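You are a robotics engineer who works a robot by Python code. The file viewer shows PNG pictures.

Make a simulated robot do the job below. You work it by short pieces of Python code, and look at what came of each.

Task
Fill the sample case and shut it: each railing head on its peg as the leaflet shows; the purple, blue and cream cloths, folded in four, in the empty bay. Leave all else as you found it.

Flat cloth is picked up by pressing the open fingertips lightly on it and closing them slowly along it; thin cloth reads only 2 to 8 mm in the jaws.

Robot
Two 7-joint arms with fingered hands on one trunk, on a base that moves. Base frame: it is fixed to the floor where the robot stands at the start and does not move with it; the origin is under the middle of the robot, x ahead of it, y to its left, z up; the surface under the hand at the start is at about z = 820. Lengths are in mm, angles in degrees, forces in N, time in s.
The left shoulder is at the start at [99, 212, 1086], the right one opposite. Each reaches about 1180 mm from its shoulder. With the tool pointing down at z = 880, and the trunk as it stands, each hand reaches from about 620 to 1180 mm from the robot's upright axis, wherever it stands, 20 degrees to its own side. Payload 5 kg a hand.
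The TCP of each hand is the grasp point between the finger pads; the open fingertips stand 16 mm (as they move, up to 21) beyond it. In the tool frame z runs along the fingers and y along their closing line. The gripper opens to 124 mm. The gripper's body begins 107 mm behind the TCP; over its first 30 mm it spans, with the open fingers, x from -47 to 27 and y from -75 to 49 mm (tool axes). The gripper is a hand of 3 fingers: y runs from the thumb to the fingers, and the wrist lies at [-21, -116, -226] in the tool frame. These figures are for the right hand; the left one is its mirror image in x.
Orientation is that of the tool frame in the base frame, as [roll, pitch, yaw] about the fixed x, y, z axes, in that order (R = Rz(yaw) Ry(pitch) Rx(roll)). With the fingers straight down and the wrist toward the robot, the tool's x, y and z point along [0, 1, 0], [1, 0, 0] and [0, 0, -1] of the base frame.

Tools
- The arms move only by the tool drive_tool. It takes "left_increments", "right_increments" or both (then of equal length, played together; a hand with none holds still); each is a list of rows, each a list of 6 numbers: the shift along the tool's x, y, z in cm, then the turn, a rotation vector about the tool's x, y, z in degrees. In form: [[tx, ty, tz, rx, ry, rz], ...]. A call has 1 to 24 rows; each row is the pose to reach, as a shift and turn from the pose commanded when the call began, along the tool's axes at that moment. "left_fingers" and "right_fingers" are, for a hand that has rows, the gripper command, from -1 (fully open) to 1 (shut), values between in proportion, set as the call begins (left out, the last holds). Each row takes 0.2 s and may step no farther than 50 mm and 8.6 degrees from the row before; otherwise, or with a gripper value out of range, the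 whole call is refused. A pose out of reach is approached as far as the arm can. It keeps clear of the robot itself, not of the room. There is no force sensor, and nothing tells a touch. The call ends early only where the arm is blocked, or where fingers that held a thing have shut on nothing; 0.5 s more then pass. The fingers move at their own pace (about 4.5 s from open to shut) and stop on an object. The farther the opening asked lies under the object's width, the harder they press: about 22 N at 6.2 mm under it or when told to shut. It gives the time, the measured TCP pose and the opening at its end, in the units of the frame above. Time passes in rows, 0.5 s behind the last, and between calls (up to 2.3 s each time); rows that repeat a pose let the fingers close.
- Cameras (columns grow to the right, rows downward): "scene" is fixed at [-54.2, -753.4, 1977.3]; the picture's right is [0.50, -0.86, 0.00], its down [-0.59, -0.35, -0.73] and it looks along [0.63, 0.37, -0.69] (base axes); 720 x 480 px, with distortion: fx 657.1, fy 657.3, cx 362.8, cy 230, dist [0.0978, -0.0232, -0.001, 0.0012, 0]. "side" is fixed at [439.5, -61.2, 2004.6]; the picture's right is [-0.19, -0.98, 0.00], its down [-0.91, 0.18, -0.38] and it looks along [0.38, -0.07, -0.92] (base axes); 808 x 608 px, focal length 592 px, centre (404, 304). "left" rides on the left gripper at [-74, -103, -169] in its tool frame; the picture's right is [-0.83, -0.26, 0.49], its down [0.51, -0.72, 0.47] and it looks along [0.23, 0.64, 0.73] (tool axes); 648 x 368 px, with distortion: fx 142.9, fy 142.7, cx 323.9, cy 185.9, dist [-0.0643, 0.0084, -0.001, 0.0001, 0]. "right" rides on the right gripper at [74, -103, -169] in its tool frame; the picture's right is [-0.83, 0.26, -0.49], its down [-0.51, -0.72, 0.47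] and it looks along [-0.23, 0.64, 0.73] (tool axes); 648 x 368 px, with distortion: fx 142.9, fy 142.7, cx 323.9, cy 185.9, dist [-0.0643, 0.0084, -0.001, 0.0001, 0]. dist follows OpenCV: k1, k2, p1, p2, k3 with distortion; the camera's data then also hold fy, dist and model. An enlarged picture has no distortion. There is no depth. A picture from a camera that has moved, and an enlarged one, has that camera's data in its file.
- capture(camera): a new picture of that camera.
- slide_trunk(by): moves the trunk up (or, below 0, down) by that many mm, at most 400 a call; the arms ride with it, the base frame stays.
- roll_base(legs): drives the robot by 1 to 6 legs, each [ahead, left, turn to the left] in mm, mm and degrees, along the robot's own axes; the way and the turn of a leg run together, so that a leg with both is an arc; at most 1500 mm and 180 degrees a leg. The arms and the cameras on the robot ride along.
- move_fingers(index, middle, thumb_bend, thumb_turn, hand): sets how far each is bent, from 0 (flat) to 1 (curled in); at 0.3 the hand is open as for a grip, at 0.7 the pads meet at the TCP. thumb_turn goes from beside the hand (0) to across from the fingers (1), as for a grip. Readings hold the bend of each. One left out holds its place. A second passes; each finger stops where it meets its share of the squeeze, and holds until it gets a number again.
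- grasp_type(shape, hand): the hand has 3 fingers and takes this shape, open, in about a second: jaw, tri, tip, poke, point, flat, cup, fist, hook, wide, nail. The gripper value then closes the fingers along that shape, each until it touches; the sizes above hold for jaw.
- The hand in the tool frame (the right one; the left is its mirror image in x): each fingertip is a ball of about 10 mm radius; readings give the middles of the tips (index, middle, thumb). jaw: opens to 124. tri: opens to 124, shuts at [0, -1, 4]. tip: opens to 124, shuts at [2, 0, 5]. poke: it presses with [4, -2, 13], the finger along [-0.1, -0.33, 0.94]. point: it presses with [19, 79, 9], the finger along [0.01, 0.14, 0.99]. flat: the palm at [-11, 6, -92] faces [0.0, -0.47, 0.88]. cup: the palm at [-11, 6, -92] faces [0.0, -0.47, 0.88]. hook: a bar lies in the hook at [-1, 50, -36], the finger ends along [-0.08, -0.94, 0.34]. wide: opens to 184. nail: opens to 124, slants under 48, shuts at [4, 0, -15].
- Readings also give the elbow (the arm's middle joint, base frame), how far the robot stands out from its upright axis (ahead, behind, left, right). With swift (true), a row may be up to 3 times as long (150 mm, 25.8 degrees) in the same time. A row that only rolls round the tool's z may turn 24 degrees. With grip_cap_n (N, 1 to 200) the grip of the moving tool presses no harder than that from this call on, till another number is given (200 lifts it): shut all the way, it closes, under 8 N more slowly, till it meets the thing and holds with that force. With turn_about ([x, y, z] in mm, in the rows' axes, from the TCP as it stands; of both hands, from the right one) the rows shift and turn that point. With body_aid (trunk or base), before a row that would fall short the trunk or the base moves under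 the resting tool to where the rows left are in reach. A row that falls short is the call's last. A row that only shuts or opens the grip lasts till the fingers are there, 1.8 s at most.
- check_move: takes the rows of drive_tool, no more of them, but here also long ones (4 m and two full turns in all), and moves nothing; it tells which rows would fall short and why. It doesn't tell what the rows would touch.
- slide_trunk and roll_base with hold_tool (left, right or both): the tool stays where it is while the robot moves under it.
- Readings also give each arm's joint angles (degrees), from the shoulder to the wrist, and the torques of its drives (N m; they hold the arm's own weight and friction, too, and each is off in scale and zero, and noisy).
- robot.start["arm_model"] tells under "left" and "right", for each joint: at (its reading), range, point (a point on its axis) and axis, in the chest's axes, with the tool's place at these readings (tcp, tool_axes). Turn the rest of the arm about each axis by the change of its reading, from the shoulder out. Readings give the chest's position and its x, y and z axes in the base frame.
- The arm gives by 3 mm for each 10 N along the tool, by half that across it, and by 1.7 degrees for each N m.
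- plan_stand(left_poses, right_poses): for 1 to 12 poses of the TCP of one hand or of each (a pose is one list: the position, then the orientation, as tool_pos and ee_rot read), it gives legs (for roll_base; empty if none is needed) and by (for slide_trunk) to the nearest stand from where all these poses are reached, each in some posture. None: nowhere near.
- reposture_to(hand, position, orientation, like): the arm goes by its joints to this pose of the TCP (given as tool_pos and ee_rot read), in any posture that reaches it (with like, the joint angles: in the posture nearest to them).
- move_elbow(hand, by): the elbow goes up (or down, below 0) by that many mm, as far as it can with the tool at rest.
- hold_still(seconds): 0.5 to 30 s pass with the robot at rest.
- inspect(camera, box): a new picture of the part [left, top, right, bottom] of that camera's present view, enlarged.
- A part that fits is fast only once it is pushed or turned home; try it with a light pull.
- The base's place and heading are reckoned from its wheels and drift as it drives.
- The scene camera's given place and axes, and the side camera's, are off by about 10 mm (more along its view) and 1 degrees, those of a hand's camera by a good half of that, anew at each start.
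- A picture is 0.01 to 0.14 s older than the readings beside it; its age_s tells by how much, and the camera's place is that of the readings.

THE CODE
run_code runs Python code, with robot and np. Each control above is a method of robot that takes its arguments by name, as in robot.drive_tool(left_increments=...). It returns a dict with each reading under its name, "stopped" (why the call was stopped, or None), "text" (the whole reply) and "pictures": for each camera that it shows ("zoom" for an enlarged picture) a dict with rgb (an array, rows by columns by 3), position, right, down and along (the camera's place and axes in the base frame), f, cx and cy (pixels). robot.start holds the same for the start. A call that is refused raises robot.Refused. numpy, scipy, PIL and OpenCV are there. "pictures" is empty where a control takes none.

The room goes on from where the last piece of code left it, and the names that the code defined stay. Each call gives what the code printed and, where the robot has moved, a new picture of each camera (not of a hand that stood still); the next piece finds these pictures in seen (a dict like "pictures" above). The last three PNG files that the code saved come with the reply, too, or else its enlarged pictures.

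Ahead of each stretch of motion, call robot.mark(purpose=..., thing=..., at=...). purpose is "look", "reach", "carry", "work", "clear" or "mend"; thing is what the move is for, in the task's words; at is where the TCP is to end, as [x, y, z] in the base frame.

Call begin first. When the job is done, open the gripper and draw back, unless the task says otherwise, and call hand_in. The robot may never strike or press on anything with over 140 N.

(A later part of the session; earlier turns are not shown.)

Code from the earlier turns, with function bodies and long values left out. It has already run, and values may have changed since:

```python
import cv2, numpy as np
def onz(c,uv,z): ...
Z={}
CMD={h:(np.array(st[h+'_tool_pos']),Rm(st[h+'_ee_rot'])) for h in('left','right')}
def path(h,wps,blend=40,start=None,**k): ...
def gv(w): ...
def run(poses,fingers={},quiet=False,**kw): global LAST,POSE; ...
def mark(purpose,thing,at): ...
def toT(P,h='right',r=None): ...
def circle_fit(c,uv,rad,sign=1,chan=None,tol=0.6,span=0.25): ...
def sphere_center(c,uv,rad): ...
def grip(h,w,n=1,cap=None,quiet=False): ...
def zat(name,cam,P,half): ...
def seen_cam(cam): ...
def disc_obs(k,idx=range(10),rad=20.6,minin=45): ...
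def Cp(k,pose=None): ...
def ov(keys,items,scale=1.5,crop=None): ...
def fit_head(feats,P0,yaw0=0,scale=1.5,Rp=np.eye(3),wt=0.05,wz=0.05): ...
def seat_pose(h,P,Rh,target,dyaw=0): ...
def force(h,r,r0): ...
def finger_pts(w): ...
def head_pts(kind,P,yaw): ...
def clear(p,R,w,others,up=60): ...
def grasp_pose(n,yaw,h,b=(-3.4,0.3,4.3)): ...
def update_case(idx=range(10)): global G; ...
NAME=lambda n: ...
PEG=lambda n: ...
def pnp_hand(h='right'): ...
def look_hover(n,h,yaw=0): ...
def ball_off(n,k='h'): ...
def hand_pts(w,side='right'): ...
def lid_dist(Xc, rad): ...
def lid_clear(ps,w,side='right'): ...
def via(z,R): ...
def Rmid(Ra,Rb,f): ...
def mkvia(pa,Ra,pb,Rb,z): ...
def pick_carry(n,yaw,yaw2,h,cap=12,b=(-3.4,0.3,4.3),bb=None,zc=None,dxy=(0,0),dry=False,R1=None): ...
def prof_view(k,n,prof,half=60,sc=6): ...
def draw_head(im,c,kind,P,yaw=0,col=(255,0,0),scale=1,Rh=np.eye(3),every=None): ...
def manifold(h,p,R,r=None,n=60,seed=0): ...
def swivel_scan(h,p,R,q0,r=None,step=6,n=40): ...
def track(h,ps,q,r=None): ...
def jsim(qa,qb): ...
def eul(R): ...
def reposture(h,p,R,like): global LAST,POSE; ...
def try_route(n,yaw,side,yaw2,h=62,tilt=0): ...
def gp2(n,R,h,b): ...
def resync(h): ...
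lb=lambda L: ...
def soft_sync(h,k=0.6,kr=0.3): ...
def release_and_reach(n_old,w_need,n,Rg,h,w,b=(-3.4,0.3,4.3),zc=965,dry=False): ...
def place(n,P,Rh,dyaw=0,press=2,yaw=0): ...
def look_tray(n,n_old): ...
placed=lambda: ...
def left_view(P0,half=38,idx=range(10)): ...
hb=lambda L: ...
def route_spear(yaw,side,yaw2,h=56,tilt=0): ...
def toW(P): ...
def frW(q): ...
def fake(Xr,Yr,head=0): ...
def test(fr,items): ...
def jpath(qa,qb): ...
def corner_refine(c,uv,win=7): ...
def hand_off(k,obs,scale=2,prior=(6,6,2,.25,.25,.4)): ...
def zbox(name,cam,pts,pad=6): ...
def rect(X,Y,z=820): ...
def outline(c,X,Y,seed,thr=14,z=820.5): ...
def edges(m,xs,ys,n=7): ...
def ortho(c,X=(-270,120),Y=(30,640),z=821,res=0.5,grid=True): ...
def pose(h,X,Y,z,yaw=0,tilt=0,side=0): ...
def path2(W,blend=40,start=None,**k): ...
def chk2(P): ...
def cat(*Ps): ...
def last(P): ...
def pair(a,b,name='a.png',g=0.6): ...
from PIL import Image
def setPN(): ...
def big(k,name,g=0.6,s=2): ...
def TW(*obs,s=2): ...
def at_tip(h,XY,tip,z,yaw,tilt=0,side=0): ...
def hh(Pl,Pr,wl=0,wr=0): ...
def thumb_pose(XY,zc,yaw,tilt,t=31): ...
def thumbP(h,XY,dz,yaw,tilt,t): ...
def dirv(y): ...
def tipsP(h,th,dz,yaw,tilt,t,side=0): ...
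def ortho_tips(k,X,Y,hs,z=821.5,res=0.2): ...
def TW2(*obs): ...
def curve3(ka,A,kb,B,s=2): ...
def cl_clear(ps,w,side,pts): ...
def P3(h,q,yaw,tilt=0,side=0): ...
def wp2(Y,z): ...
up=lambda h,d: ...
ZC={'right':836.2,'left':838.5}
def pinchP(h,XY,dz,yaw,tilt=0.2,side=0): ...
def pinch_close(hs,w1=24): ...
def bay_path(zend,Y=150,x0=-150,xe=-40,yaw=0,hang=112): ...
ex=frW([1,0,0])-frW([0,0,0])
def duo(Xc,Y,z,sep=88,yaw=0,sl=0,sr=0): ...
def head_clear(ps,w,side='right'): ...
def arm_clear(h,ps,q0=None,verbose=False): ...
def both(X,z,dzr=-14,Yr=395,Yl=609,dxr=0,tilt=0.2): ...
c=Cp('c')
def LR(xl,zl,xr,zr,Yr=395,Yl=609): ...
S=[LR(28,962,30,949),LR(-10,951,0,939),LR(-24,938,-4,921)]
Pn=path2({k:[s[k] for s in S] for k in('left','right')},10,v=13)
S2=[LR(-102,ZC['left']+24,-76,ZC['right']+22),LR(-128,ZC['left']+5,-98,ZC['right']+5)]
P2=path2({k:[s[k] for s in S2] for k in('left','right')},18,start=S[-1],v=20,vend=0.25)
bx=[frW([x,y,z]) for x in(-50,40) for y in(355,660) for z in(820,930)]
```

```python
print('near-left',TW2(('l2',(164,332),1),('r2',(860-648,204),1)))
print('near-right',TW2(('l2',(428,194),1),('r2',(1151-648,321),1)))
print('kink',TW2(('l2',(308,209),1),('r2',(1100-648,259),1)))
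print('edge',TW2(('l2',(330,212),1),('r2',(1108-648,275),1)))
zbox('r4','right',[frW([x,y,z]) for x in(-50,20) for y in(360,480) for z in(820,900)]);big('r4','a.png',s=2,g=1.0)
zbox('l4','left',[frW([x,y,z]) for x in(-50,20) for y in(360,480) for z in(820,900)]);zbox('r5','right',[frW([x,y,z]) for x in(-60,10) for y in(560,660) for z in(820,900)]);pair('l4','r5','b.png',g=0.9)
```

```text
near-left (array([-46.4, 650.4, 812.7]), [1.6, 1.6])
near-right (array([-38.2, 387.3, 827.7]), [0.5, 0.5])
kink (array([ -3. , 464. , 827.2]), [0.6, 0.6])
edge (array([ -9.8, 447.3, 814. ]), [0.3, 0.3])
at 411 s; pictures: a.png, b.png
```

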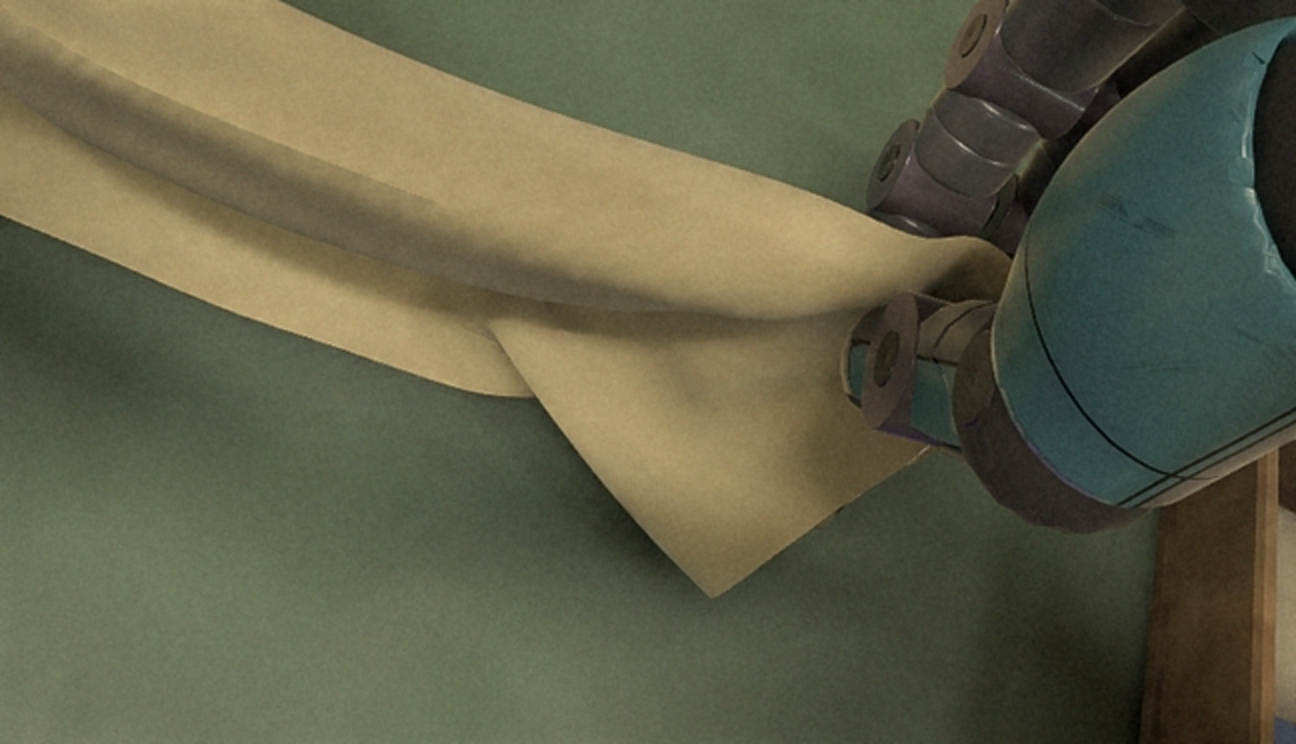

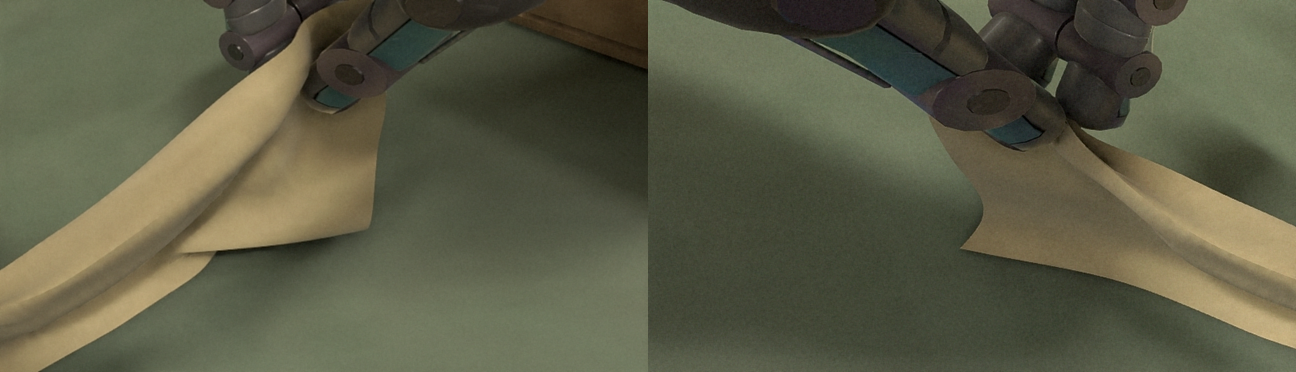

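```python
S=[LR(-55,948,-24,920),LR(-92,946,-50,912)]
Pn=path2({k:[s[k] for s in S] for k in('left','right')},15,v=18)
print(min(hh(a,b,6,6)[0] for a,b in zip(Pn['left'],Pn['right'])),np.linalg.norm(Pn['left'][-1][0]-Pn['right'][-1][0]),np.linalg.norm(CMD['left'][0]-CMD['right'][0]))
S=[LR(-55,948,-24,920,Yl=607),LR(-92,946,-50,912,Yl=604)]
Pn=path2({k:[s[k] for s in S] for k in('left','right')},15,v=18)
print(min(hh(a,b,6,6)[0] for a,b in zip(Pn['left'],Pn['right'])),np.linalg.norm(Pn['left'][-1][0]-Pn['right'][-1][0]))
r=run(Pn)
setPN()
bx=[frW([x,y,z]) for x in(-110,30) for y in(355,660) for z in(820,930)]
zbox('r2','right',bx);zbox('l2','left',bx);pair('l2','r2','a.png',g=1.0)
zbox('c','scene',bx);big('c','b.png',s=1,g=0.8)
zbox('s','side',bx);big('s','c.png',s=1,g=0.8)
```

```text
21.1 213.8841908467295 208.9874691917705
20.8 209.0333229532397
t 413.3 stopped None
  left [814.9 628.8 946.5] err [ 0.65 -0.56  0.5 ] [-0.02 -0.1  -0.21] w 2.2 q [126.4, 55.6, -77.6, 128.8, 62.4, -88.2, 71.4] tips [[-7.5, 9.2, 5.0], [14.8, 5.3, 1.6], [-0.5, -8.6, 2.5]]
  right [811.  423.7 912.3] err [0.24 0.56 0.3 ] [-0.04 -0.2  -0.01] w 5.1 q [127.2, 40.2, -84.0, 120.9, 57.2, -88.5, 79.3] tips [[8.2, 10.1, 3.8], [-14.7, 6.9, 3.3], [0.2, -9.1, 0.3]]
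at 414 s; pictures: scene, right, left, side, a.png, b.png, c.png
```

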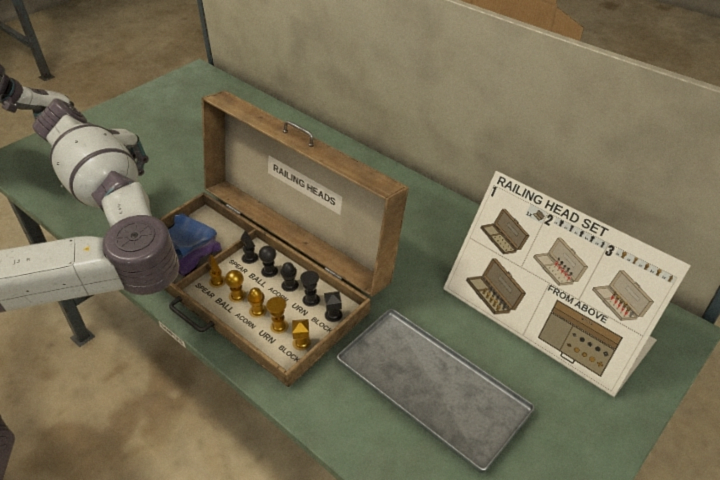

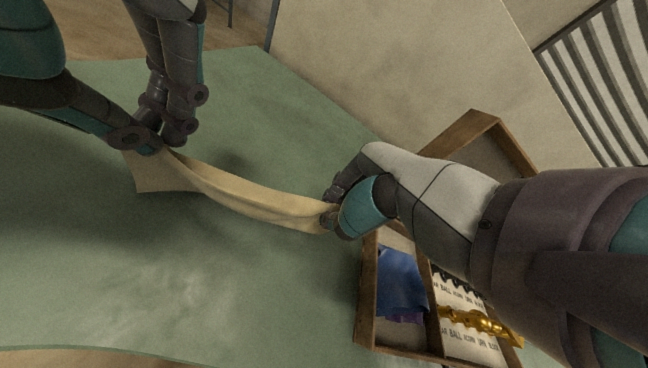

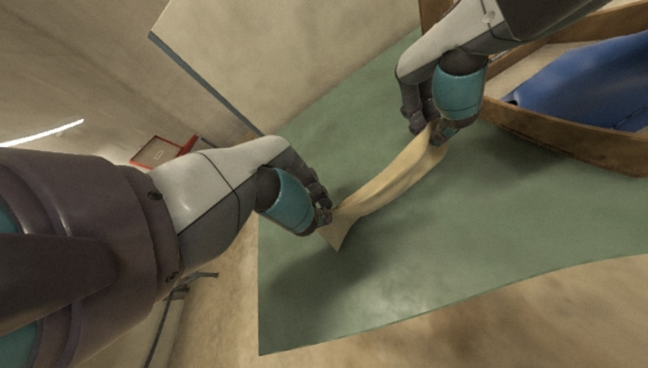

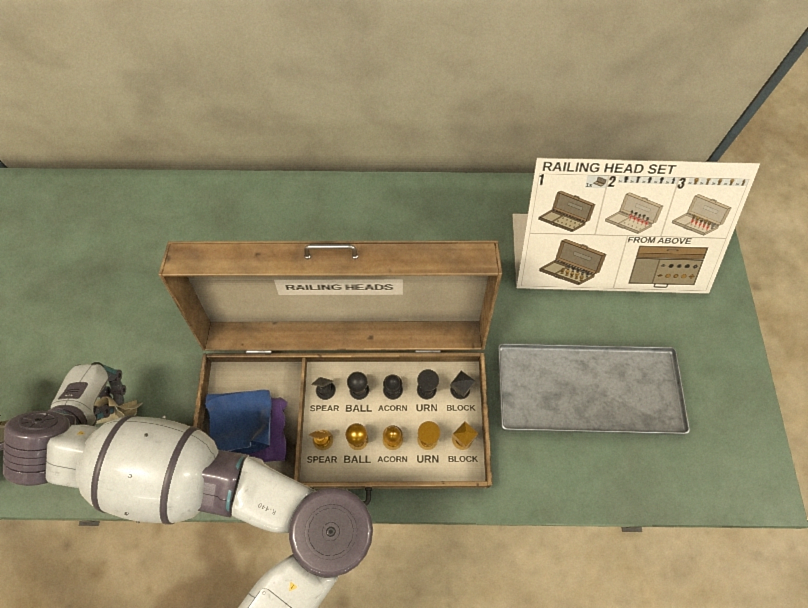

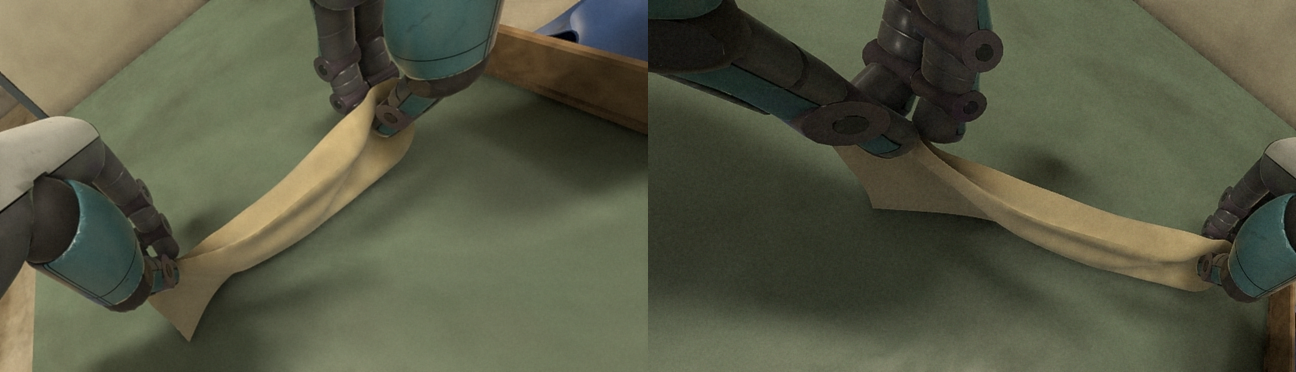

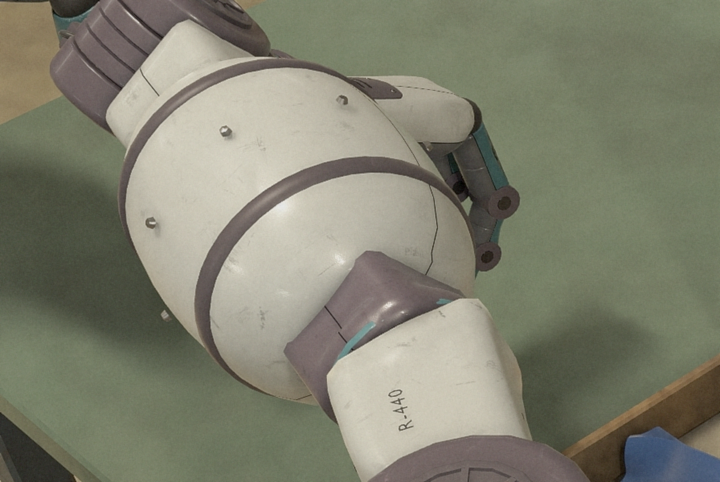

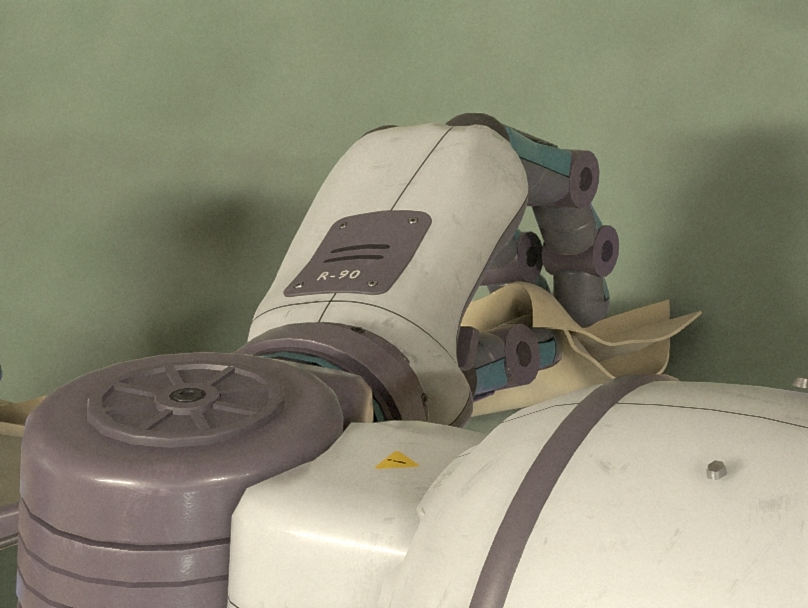

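```python
print('near-left',TW2(('l2',(190,342),1),('r2',(872-648,208),1)))
c=Cp('s')
for uv in[(668,299),(701,312)]:
    print([toW(onz(c,np.array(uv,float),z)).round() for z in(821,830)])
cl=Cp('l2');cr=Cp('r2')
for uv in[(190,342),(205,312),(222,288),(235,273)]:print('l',toW(onz(cl,np.array(uv,float),820)).round())
for uv in[(224,208),(270,210),(310,214),(345,220)]:print('r',toW(onz(cr,np.array(uv,float),820)).round())
zbox('l4','left',[frW([x,y,z]) for x in(-130,-60) for y in(560,670) for z in(820,900)]);zbox('r5','right',[frW([x,y,z]) for x in(-130,-60) for y in(560,670) for z in(820,900)]);pair('l4','r5','b.png',g=0.7)
```

```text
near-left (array([-111.3,  647. ,  819.2]), [5.4, 5.4])
[array([-20., 394., 821.]), array([-22., 390., 830.])]
[array([-26., 379., 821.]), array([-28., 375., 830.])]
l [-117.  645.  820.]
l [-95. 617. 820.]
l [-80. 589. 820.]
l [-71. 569. 820.]
r [-106.  649.  820.]
r [-94. 629. 820.]
r [-83. 607. 820.]
r [-74. 584. 820.]
at 414 s; pictures: b.png
```

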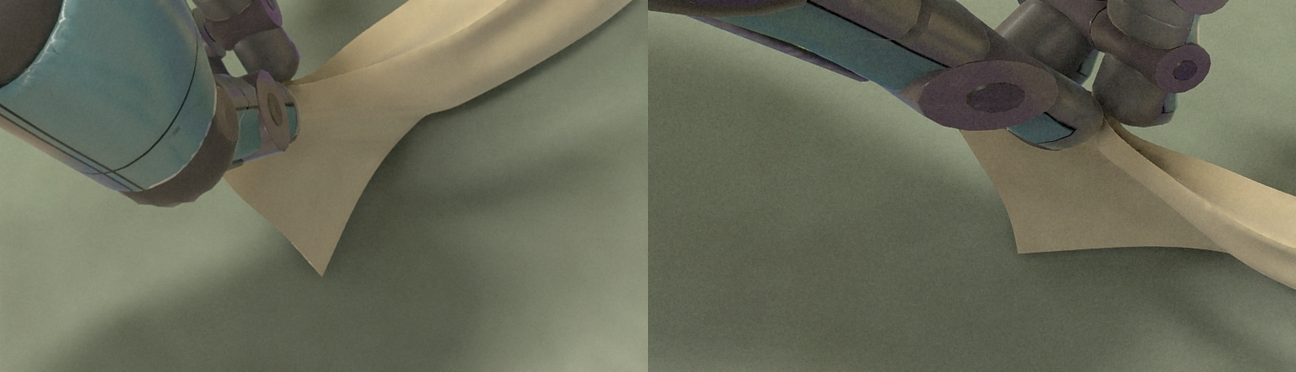

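```python
def LR2(xl,yl,zl,xr,yr,zr,yaw,tilt): return {'left':pinchP('left',(xl,yl),zl-ZC['left'],yaw,tilt),'right':pinchP('right',(xr,yr),zr-ZC['right'],yaw,tilt)}
S=[LR2(-125,602,912,-82,395,890,6,-3),LR2(-160,598,ZC['left']+24,-114,392,ZC['right']+22,11,-8),LR2(-180,595,ZC['left']+6,-132,389,ZC['right']+6,12,-10)]
Pn=path2({k:[s[k] for s in S] for k in('left','right')},18,v=18,vend=0.25)
dW=frW([np.cos(np.radians(12)),np.sin(np.radians(12)),0])-frW([0,0,0])
print([round(float(np.linalg.norm(a[0]-b[0]))) for a,b in zip(Pn['left'],Pn['right'])],min(hh(a,b,20,20)[0] for a,b in zip(Pn['left'],Pn['right'])))
ok=chk2({k:Pn[k]+[(Pn[k][-1][0]-dW*26,Pn[k][-1][1]),(Pn[k][-1][0]-dW*26+[0,0,60],Pn[k][-1][1])] for k in Pn})
arm_clear('left',[Pn['left'][-1],(Pn['left'][-1][0]-dW*26,Pn['left'][-1][1])],verbose=True)
assert ok
r=run(Pn)
setPN()
bx=rect((-200,10),(340,650))
zbox('r2','right',bx);zbox('l2','left',bx);pair('l2','r2','a.png',g=0.9)
a=ortho(Cp('r2'),(-230,30),(340,680),z=822,res=0.5)[0];b=ortho(Cp('l2'),(-230,30),(340,680),z=822,res=0.5)[0]
Image.fromarray(np.hstack([b,a])).save('b.png')
zbox('s','side',bx);big('s','c.png',s=1,g=0.8)
```

```text
[209, 208, 207, 206, 205, 204, 204, 204, 204, 204, 204] 12.4
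13 rows: every row is in reach
[-176.  588.  844.] [-254.  593. 1087.] [-355. 1023. 1054.] [120.  55. -82. 136.  62. -95.  91.] 0.0 423.0
[-202.  583.  844.] [-279.  588. 1087.] [-355. 1023. 1053.] [120.  55. -82. 140.  62. -97.  94.] 0.0 438.0
t 416.2 stopped None
  left [726.9 638.2 845.2] err [-0.08 -0.11  0.7 ] [ 0.1   0.1  -0.01] w 2.2 q [120.1, 55.0, -82.4, 136.4, 62.4, -95.5, 91.1] tips [[-7.5, 9.2, 5.0], [14.7, 5.0, 3.7], [-0.5, -8.6, 2.5]]
  right [727.9 434.  842.4] err [-0.61  0.05  0.2 ] [ 0.1  -0.1   0.19] w 5.1 q [123.3, 44.4, -86.3, 127.2, 63.6, -83.3, 71.2] tips [[8.2, 10.1, 3.8], [-14.7, 6.9, 3.3], [0.2, -9.1, 0.3]]
at 416 s; pictures: scene, right, left, side, a.png, b.png, c.png
```

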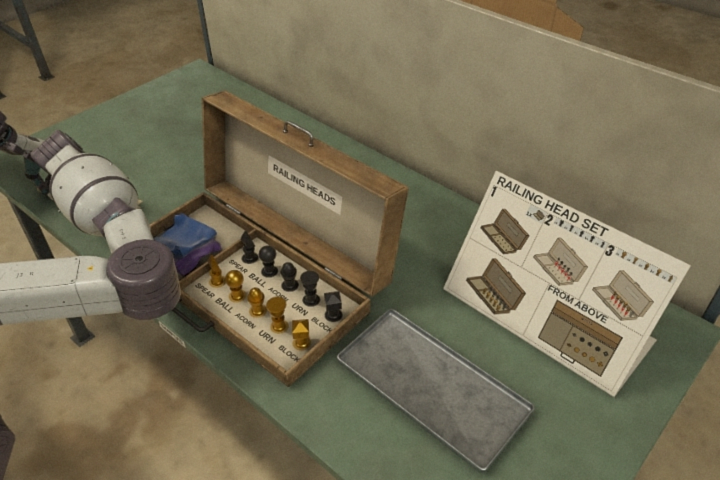

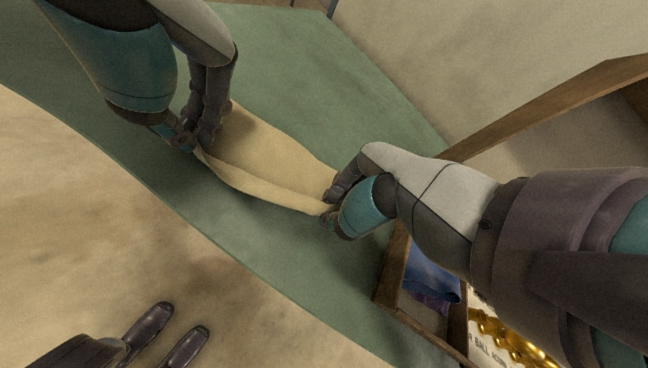

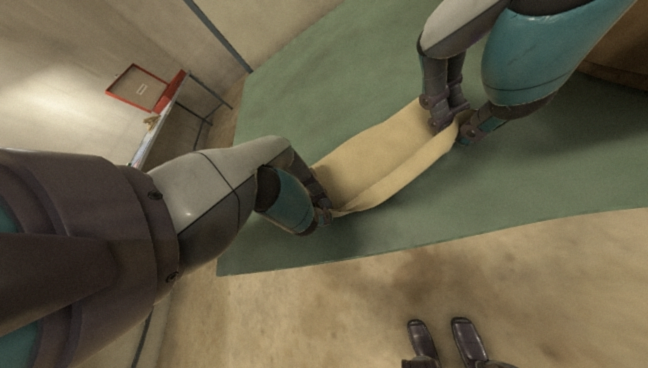

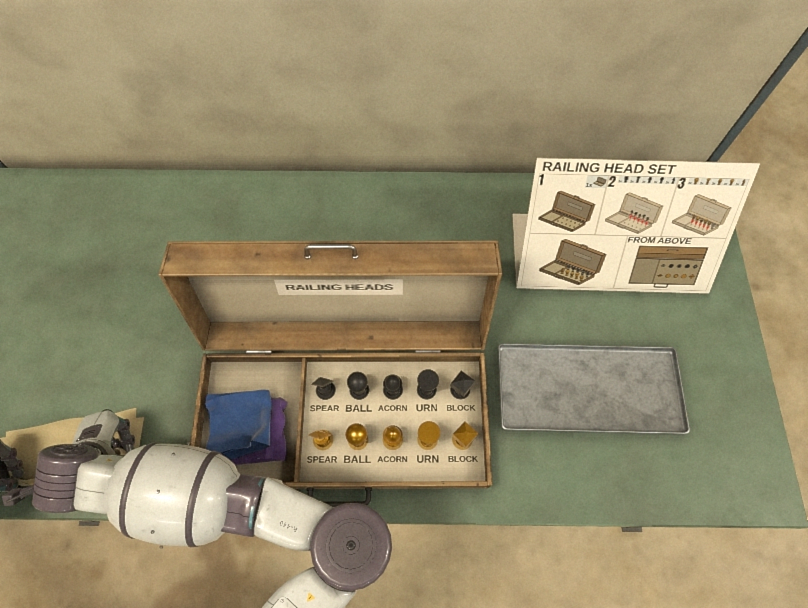

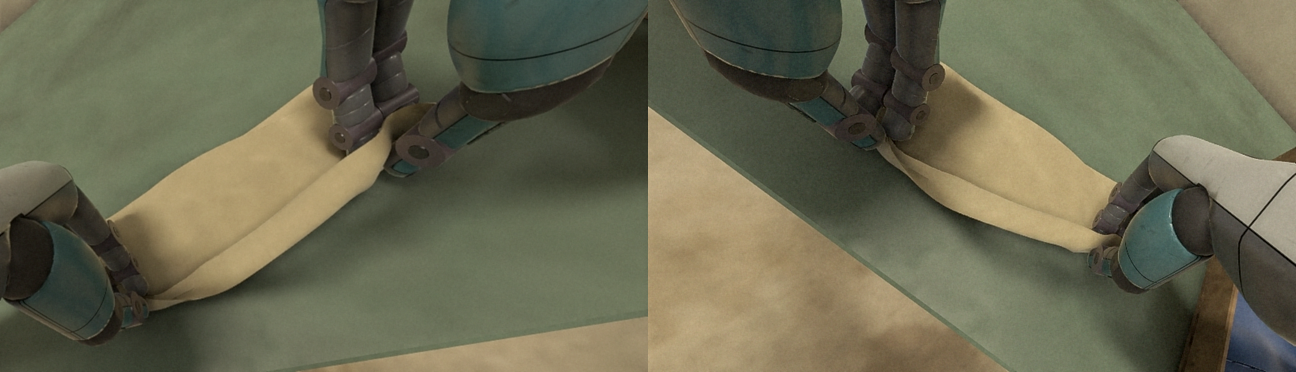

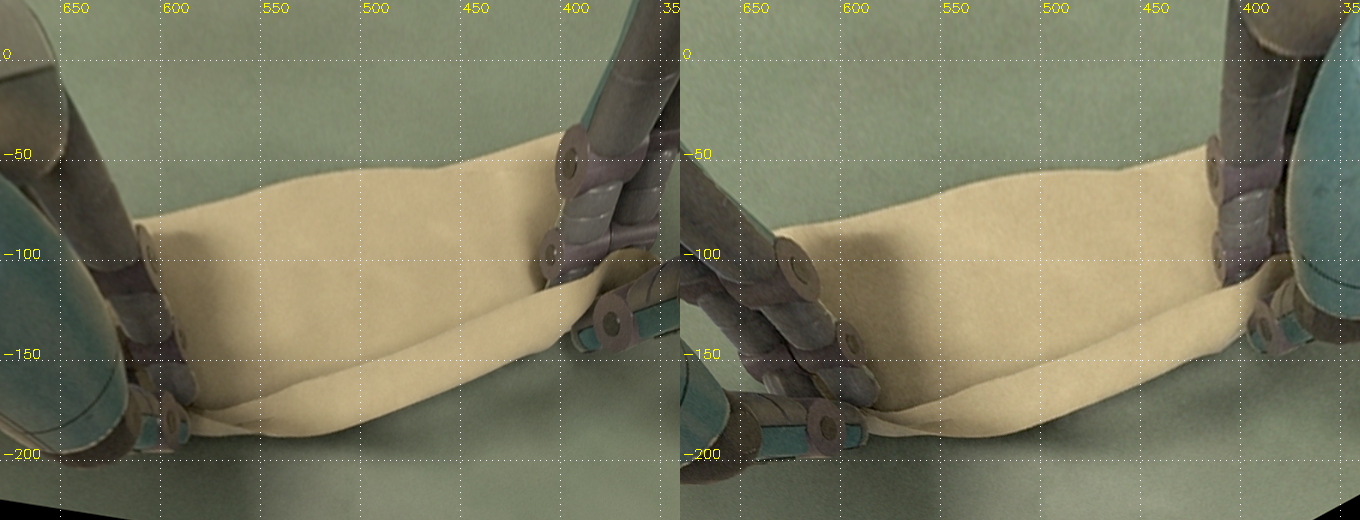

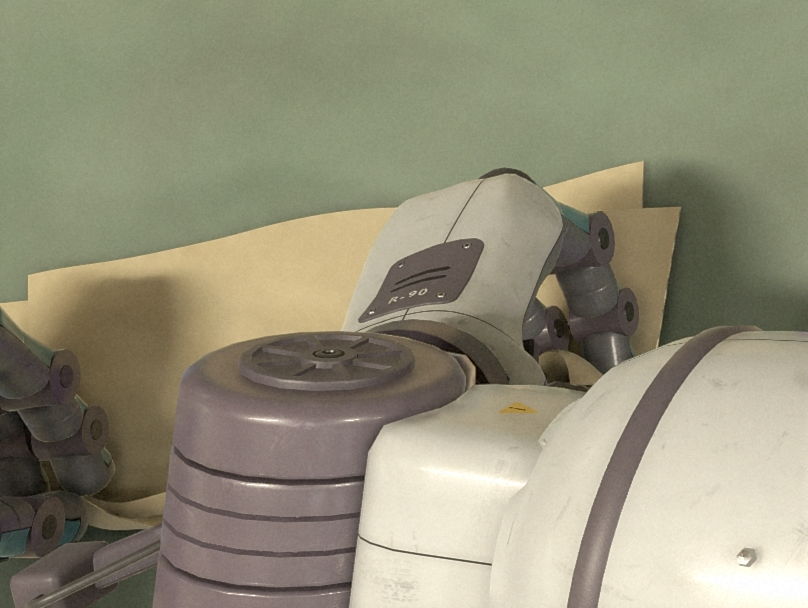

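```python
wipe={'right':(CMD['right'][0]-dW*36,CMD['right'][1]),'left':(CMD['left'][0]-dW*27,CMD['left'][1])}
Wn={'right':[(wipe['right'][0]+[0,0,65],wipe['right'][1]),pinchP('right',(-124,487),62,100)],
    'left':[(wipe['left'][0]+[0,0,60],wipe['left'][1]),pose('left',-100,745,950,0,0)]}
Pn=path2(Wn,30,start=wipe)
print([hh(a,b,22,46)[0] for a,b in zip(Pn['left'],Pn['right'])],hh(Pn['left'][-1],pinchP('right',(-124,487),170,100),22,46)[0])
full={k:[wipe[k]]+Pn[k] for k in Pn};full['right']+=[pinchP('right',(-124,487),-4,100),pinchP('right',(-124,487),170,100)]
assert chk2(full)
mark('clear','cream cloth',wipe['right'][0])
run(path2({k:[wipe[k]] for k in wipe},v=7),{k:gv(22) for k in wipe})
mark('reach','cream cloth',Wn['right'][-1][0])
run(Pn,{'right':gv(46),'left':gv(60)})
setPN()
bx=rect((-225,-10),(330,650))
zbox('r2','right',bx);zbox('l2','left',bx);pair('l2','r2','a.png',g=0.9)
a=ortho(Cp('r2'),(-250,10),(320,660),z=822,res=0.5)[0];b=ortho(Cp('l2'),(-250,10),(320,660),z=822,res=0.5)[0]
Image.fromarray(np.hstack([b,a])).save('b.png')
zbox('s','side',bx);big('s','c.png',s=1,g=0.8)
```

```text
[13.5, 20.6, 25.0, 29.7, 48.9, 75.6, 102.9, 130.0, 138.9, 146.2, 152.3, 157.4, 160.9, 163.5, 165.1] 122.0
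18 rows: every row is in reach
t 418.4 stopped None
  right [692.6 434.1 842.4] err [0.09 0.34 0.2 ] [ 0.1  -0.1   0.19] w 22.5 q [122.7, 46.2, -85.7, 132.3, 63.2, -85.0, 73.9] tips [[7.2, 21.1, 5.1], [-15.1, 21.1, 5.3], [-0.7, -22.1, 2.4]]
  left [699.9 637.  845. ] err [-0.08 -1.16  0.5 ] [ 0.1   0.1  -0.01] w 21.7 q [119.6, 54.8, -81.9, 139.8, 62.6, -97.5, 94.2] tips [[-7.3, 20.6, 5.1], [14.8, 21.4, 4.7], [0.1, -22.2, 4.2]]
t 421.9 stopped None
  right [752.1 524.5 897.5] err [-0.62 -0.4  -0.7 ] [-0.   -0.1   0.09] w 45.6 q [118.3, 36.3, -75.0, 109.1, 105.2, -69.0, -30.3] tips [[9.1, 32.8, 4.7], [-14.4, 32.5, 5.1], [-0.6, -33.5, 3.3]]
  left [834.8 768.6 950. ] err [-0.19 -0.46  0.2 ] [0.06 0.29 0.19] w 57.3 q [125.0, 72.7, -75.2, 128.0, 67.7, -80.1, 56.3] tips [[-8.4, 38.7, 5.3], [15.3, 39.9, 5.3], [-0.5, -41.0, 4.6]]
at 422 s; pictures: scene, right, left, side, a.png, b.png, c.png
```

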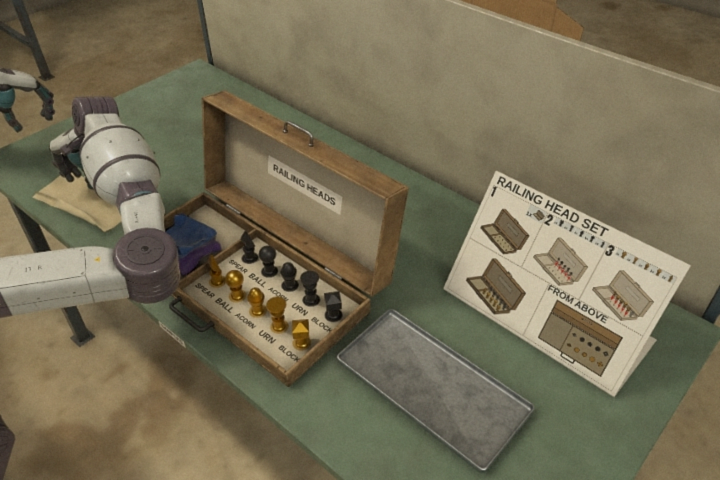

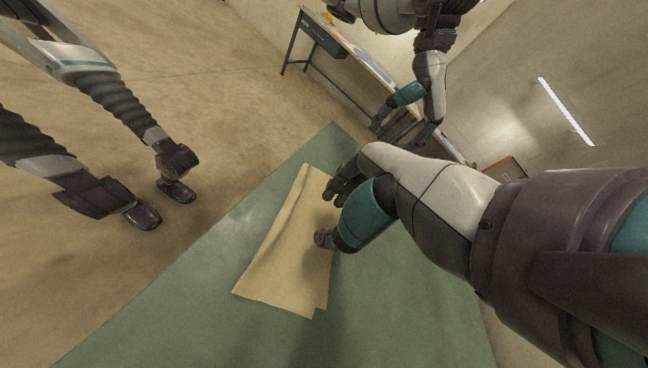

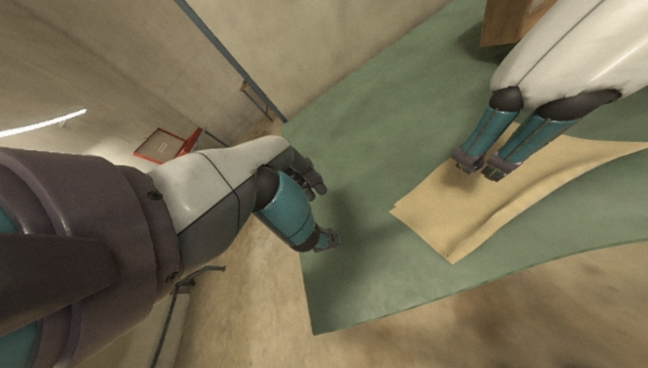

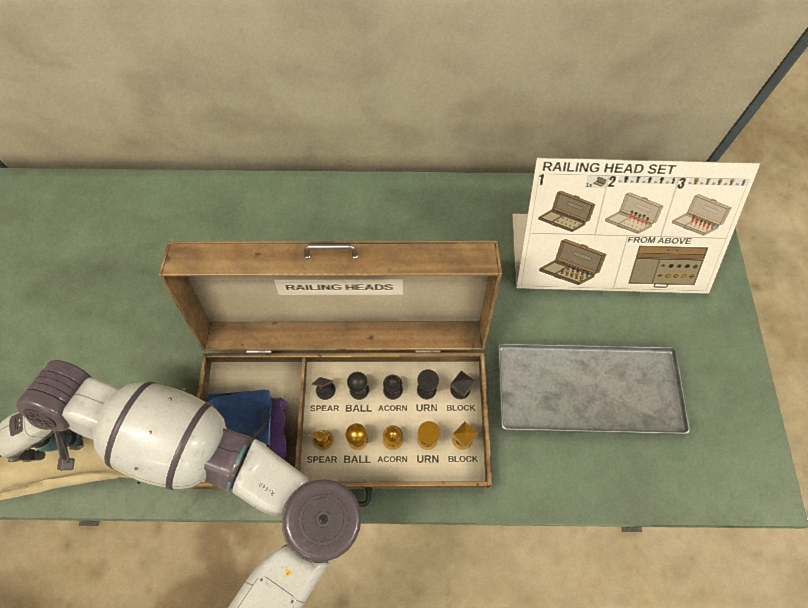

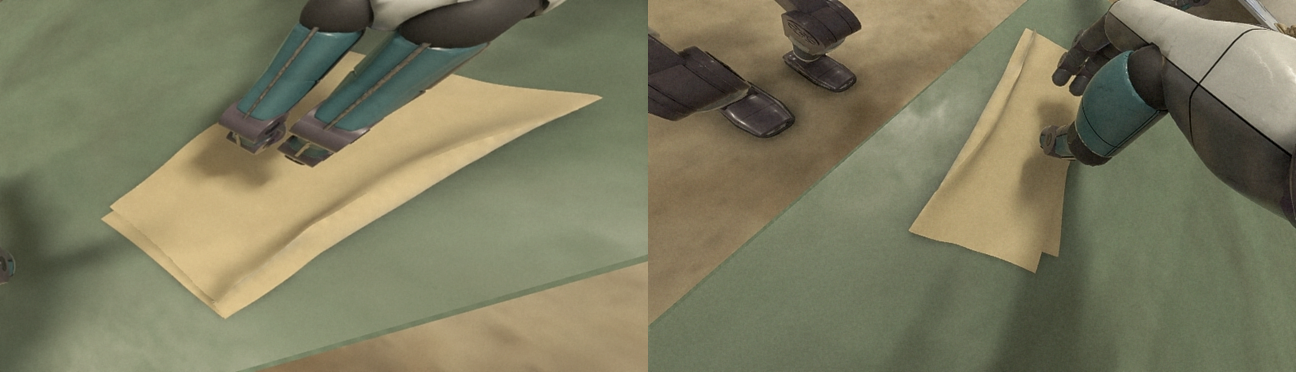

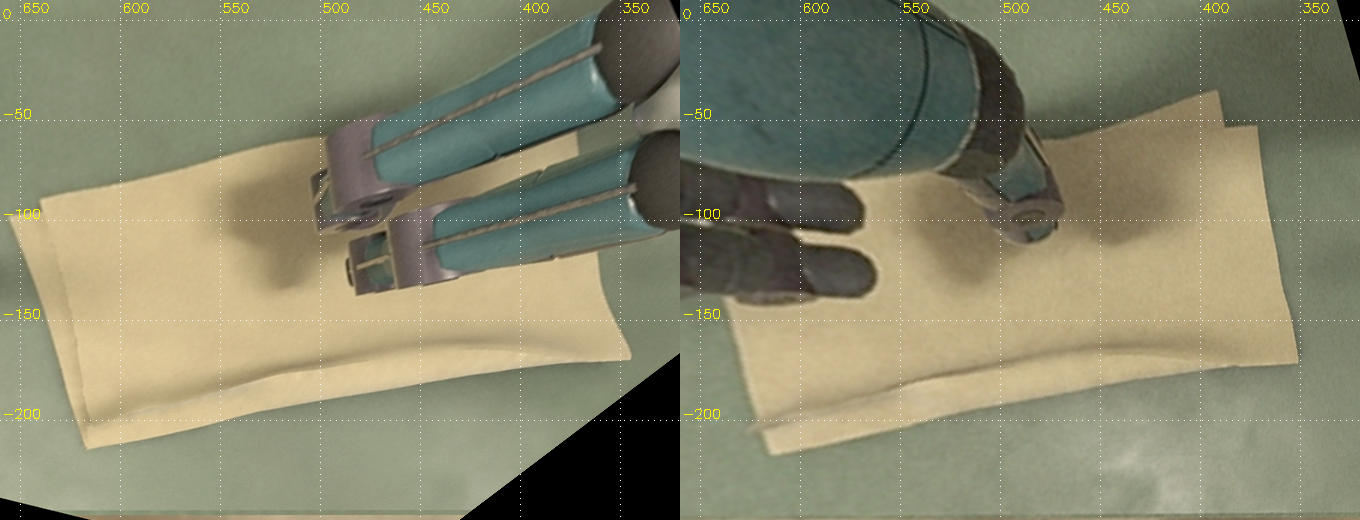

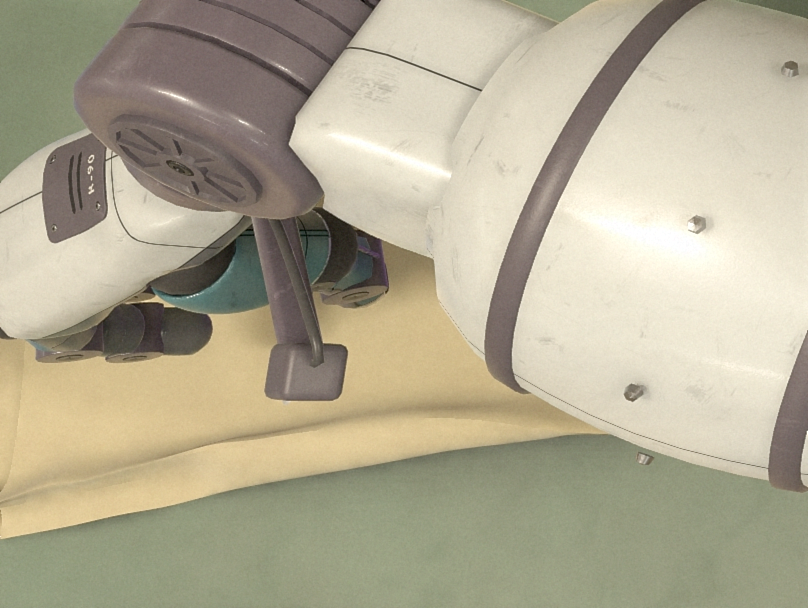

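```python
h='right';T=pinchP(h,(-123,499),-4.2,101)
mark('reach','cream cloth',T[0])
ps=path(h,[(T[0]+[0,0,14],T[1]),T],10,v=18,vend=0.25)
run({h:ps+[T]},{h:gv(48)})
mark('work','cream cloth',T[0])
r=pinch_close([h],20)
setPN();zat('r','right',T[0],60);zat('l','left',T[0],50);pair('r','l','a.png',g=0.9)
bx=rect((-225,-10),(330,650))
zbox('r2','right',bx);zbox('l2','left',bx)
a=ortho(Cp('r2'),(-250,10),(320,660),z=822,res=0.5)[0];b=ortho(Cp('l2'),(-250,10),(320,660),z=822,res=0.5)[0]
Image.fromarray(np.hstack([b,a])).save('b.png')
```

```text
t 423.6 stopped None
  right [755.7 537.  836.8] err [-0.43  0.61  4.8 ] [ 0.1  -0.2   0.09] w 48.2 q [114.2, 35.1, -77.6, 108.2, 101.5, -65.9, -32.8] tips [[8.9, 33.2, 6.0], [-14.6, 33.7, 4.3], [0.4, -34.9, 3.1]]
t 425.7 stopped None
  right [755.9 537.  835.7] err [-0.23  0.61  3.7 ] [-0.   -0.2  -0.01] w 13.8 q [114.2, 35.1, -77.6, 108.3, 101.3, -65.9, -32.7] tips [[8.2, 11.6, 3.8], [-14.7, 14.2, 4.3], [0.3, -14.6, 1.3]]
t 427.3 stopped None
  right [756.3 536.8 836.5] err [0.17 0.41 3.5 ] [ 0.1  -0.1  -0.01] w 4.9 q [114.2, 35.1, -77.6, 108.2, 101.4, -65.9, -32.7] tips [[9.1, 9.1, 3.7], [-15.1, 9.0, 2.8], [1.1, -10.3, 2.5]]
at 428 s; pictures: scene, right, side, a.png, b.png
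```

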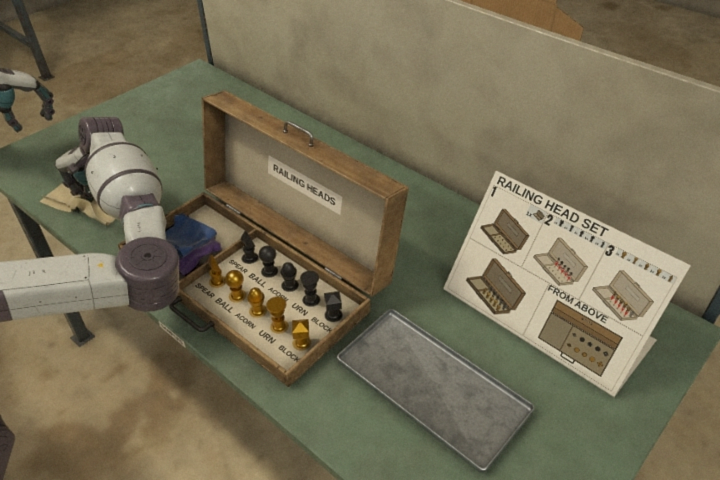

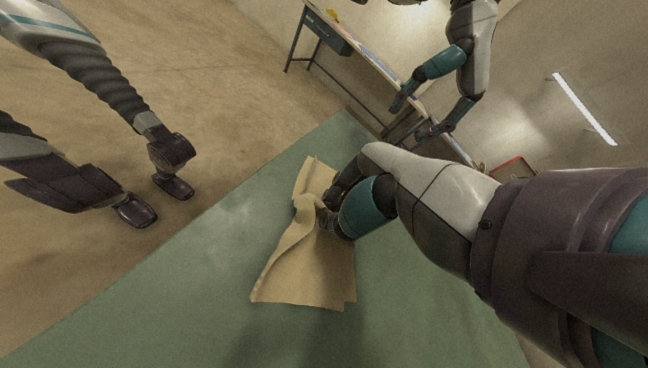

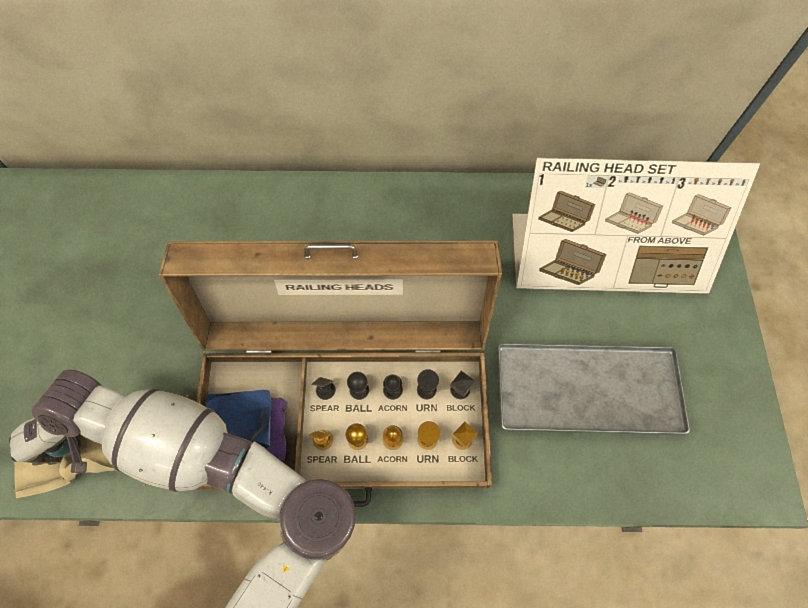

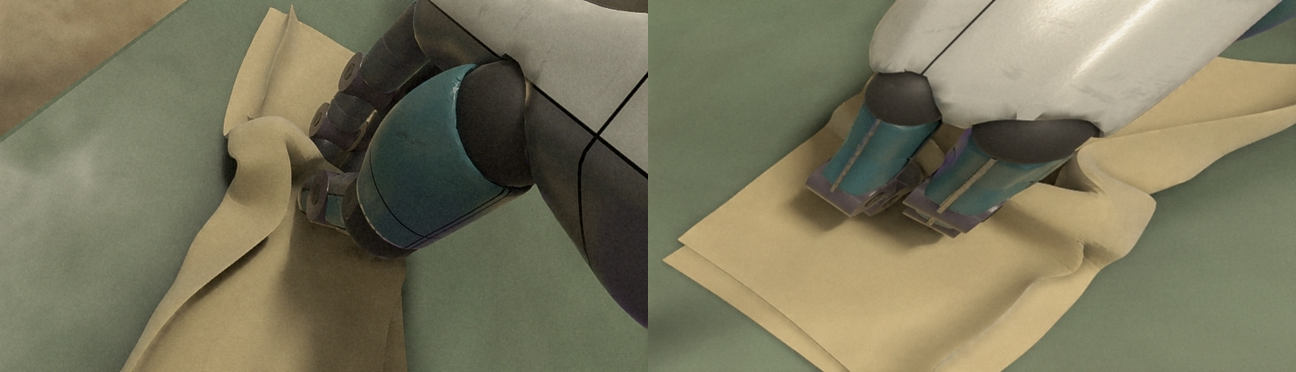

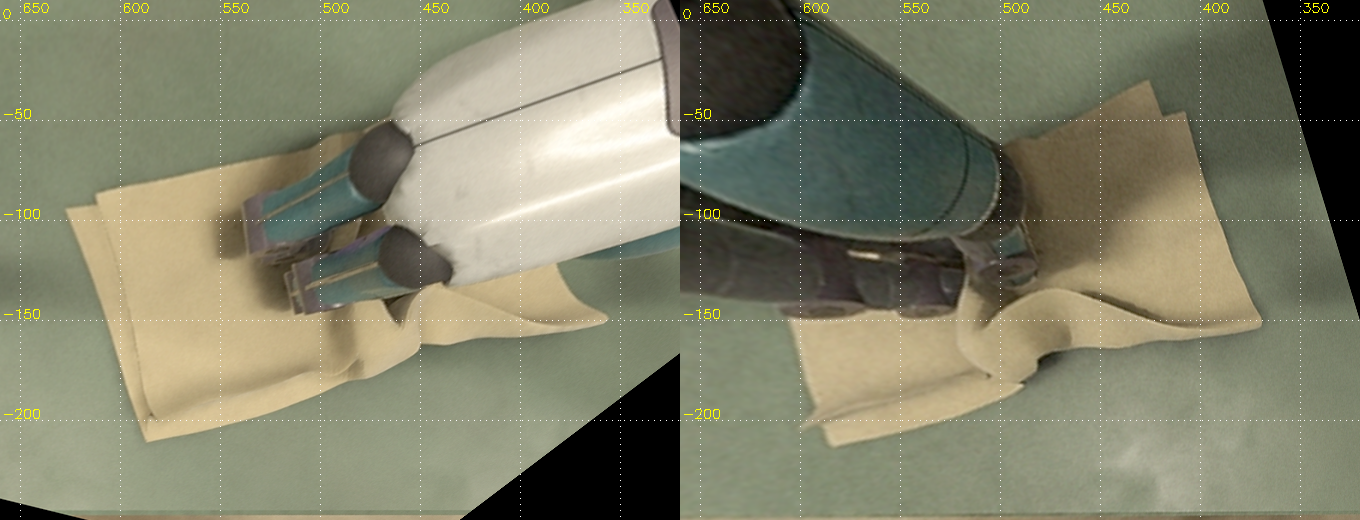

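```python
T=pose(h,-75,400,995,92,0)
mark('work','cream cloth',T[0])
ps=path(h,[up(h,40),pose(h,-118,490,990,100,0),T],35,v=20)
r=run({h:ps+[T]})
setPN();zat('r','right',T[0]-[0,0,70],45);big('r','a.png',s=2,g=0.8)
zat('l','left',T[0]-[0,0,70],50);big('l','b.png',s=1.5,g=0.8)
zat('s','side',T[0]-[0,0,60],55);zat('c','scene',T[0]-[0,0,70],50)
Image.fromarray(np.hstack([Z['s']['rgb'],cv2.resize(Z['c']['rgb'],(912,608))])).save('c.png')
```

```text
t 430.9 stopped None
  right [783.  430.6 994.7] err [-0.13  0.33  0.  ] [-0.16 -0.38  0.29] w 0.0 q [124.5, 42.4, -70.7, 104.0, 111.4, -75.7, -30.4] tips [[9.0, 9.0, 4.9], [-16.4, 6.0, 4.6], [0.7, -10.3, 3.3]]
at 432 s; pictures: scene, right, side, a.png, b.png, c.png
```

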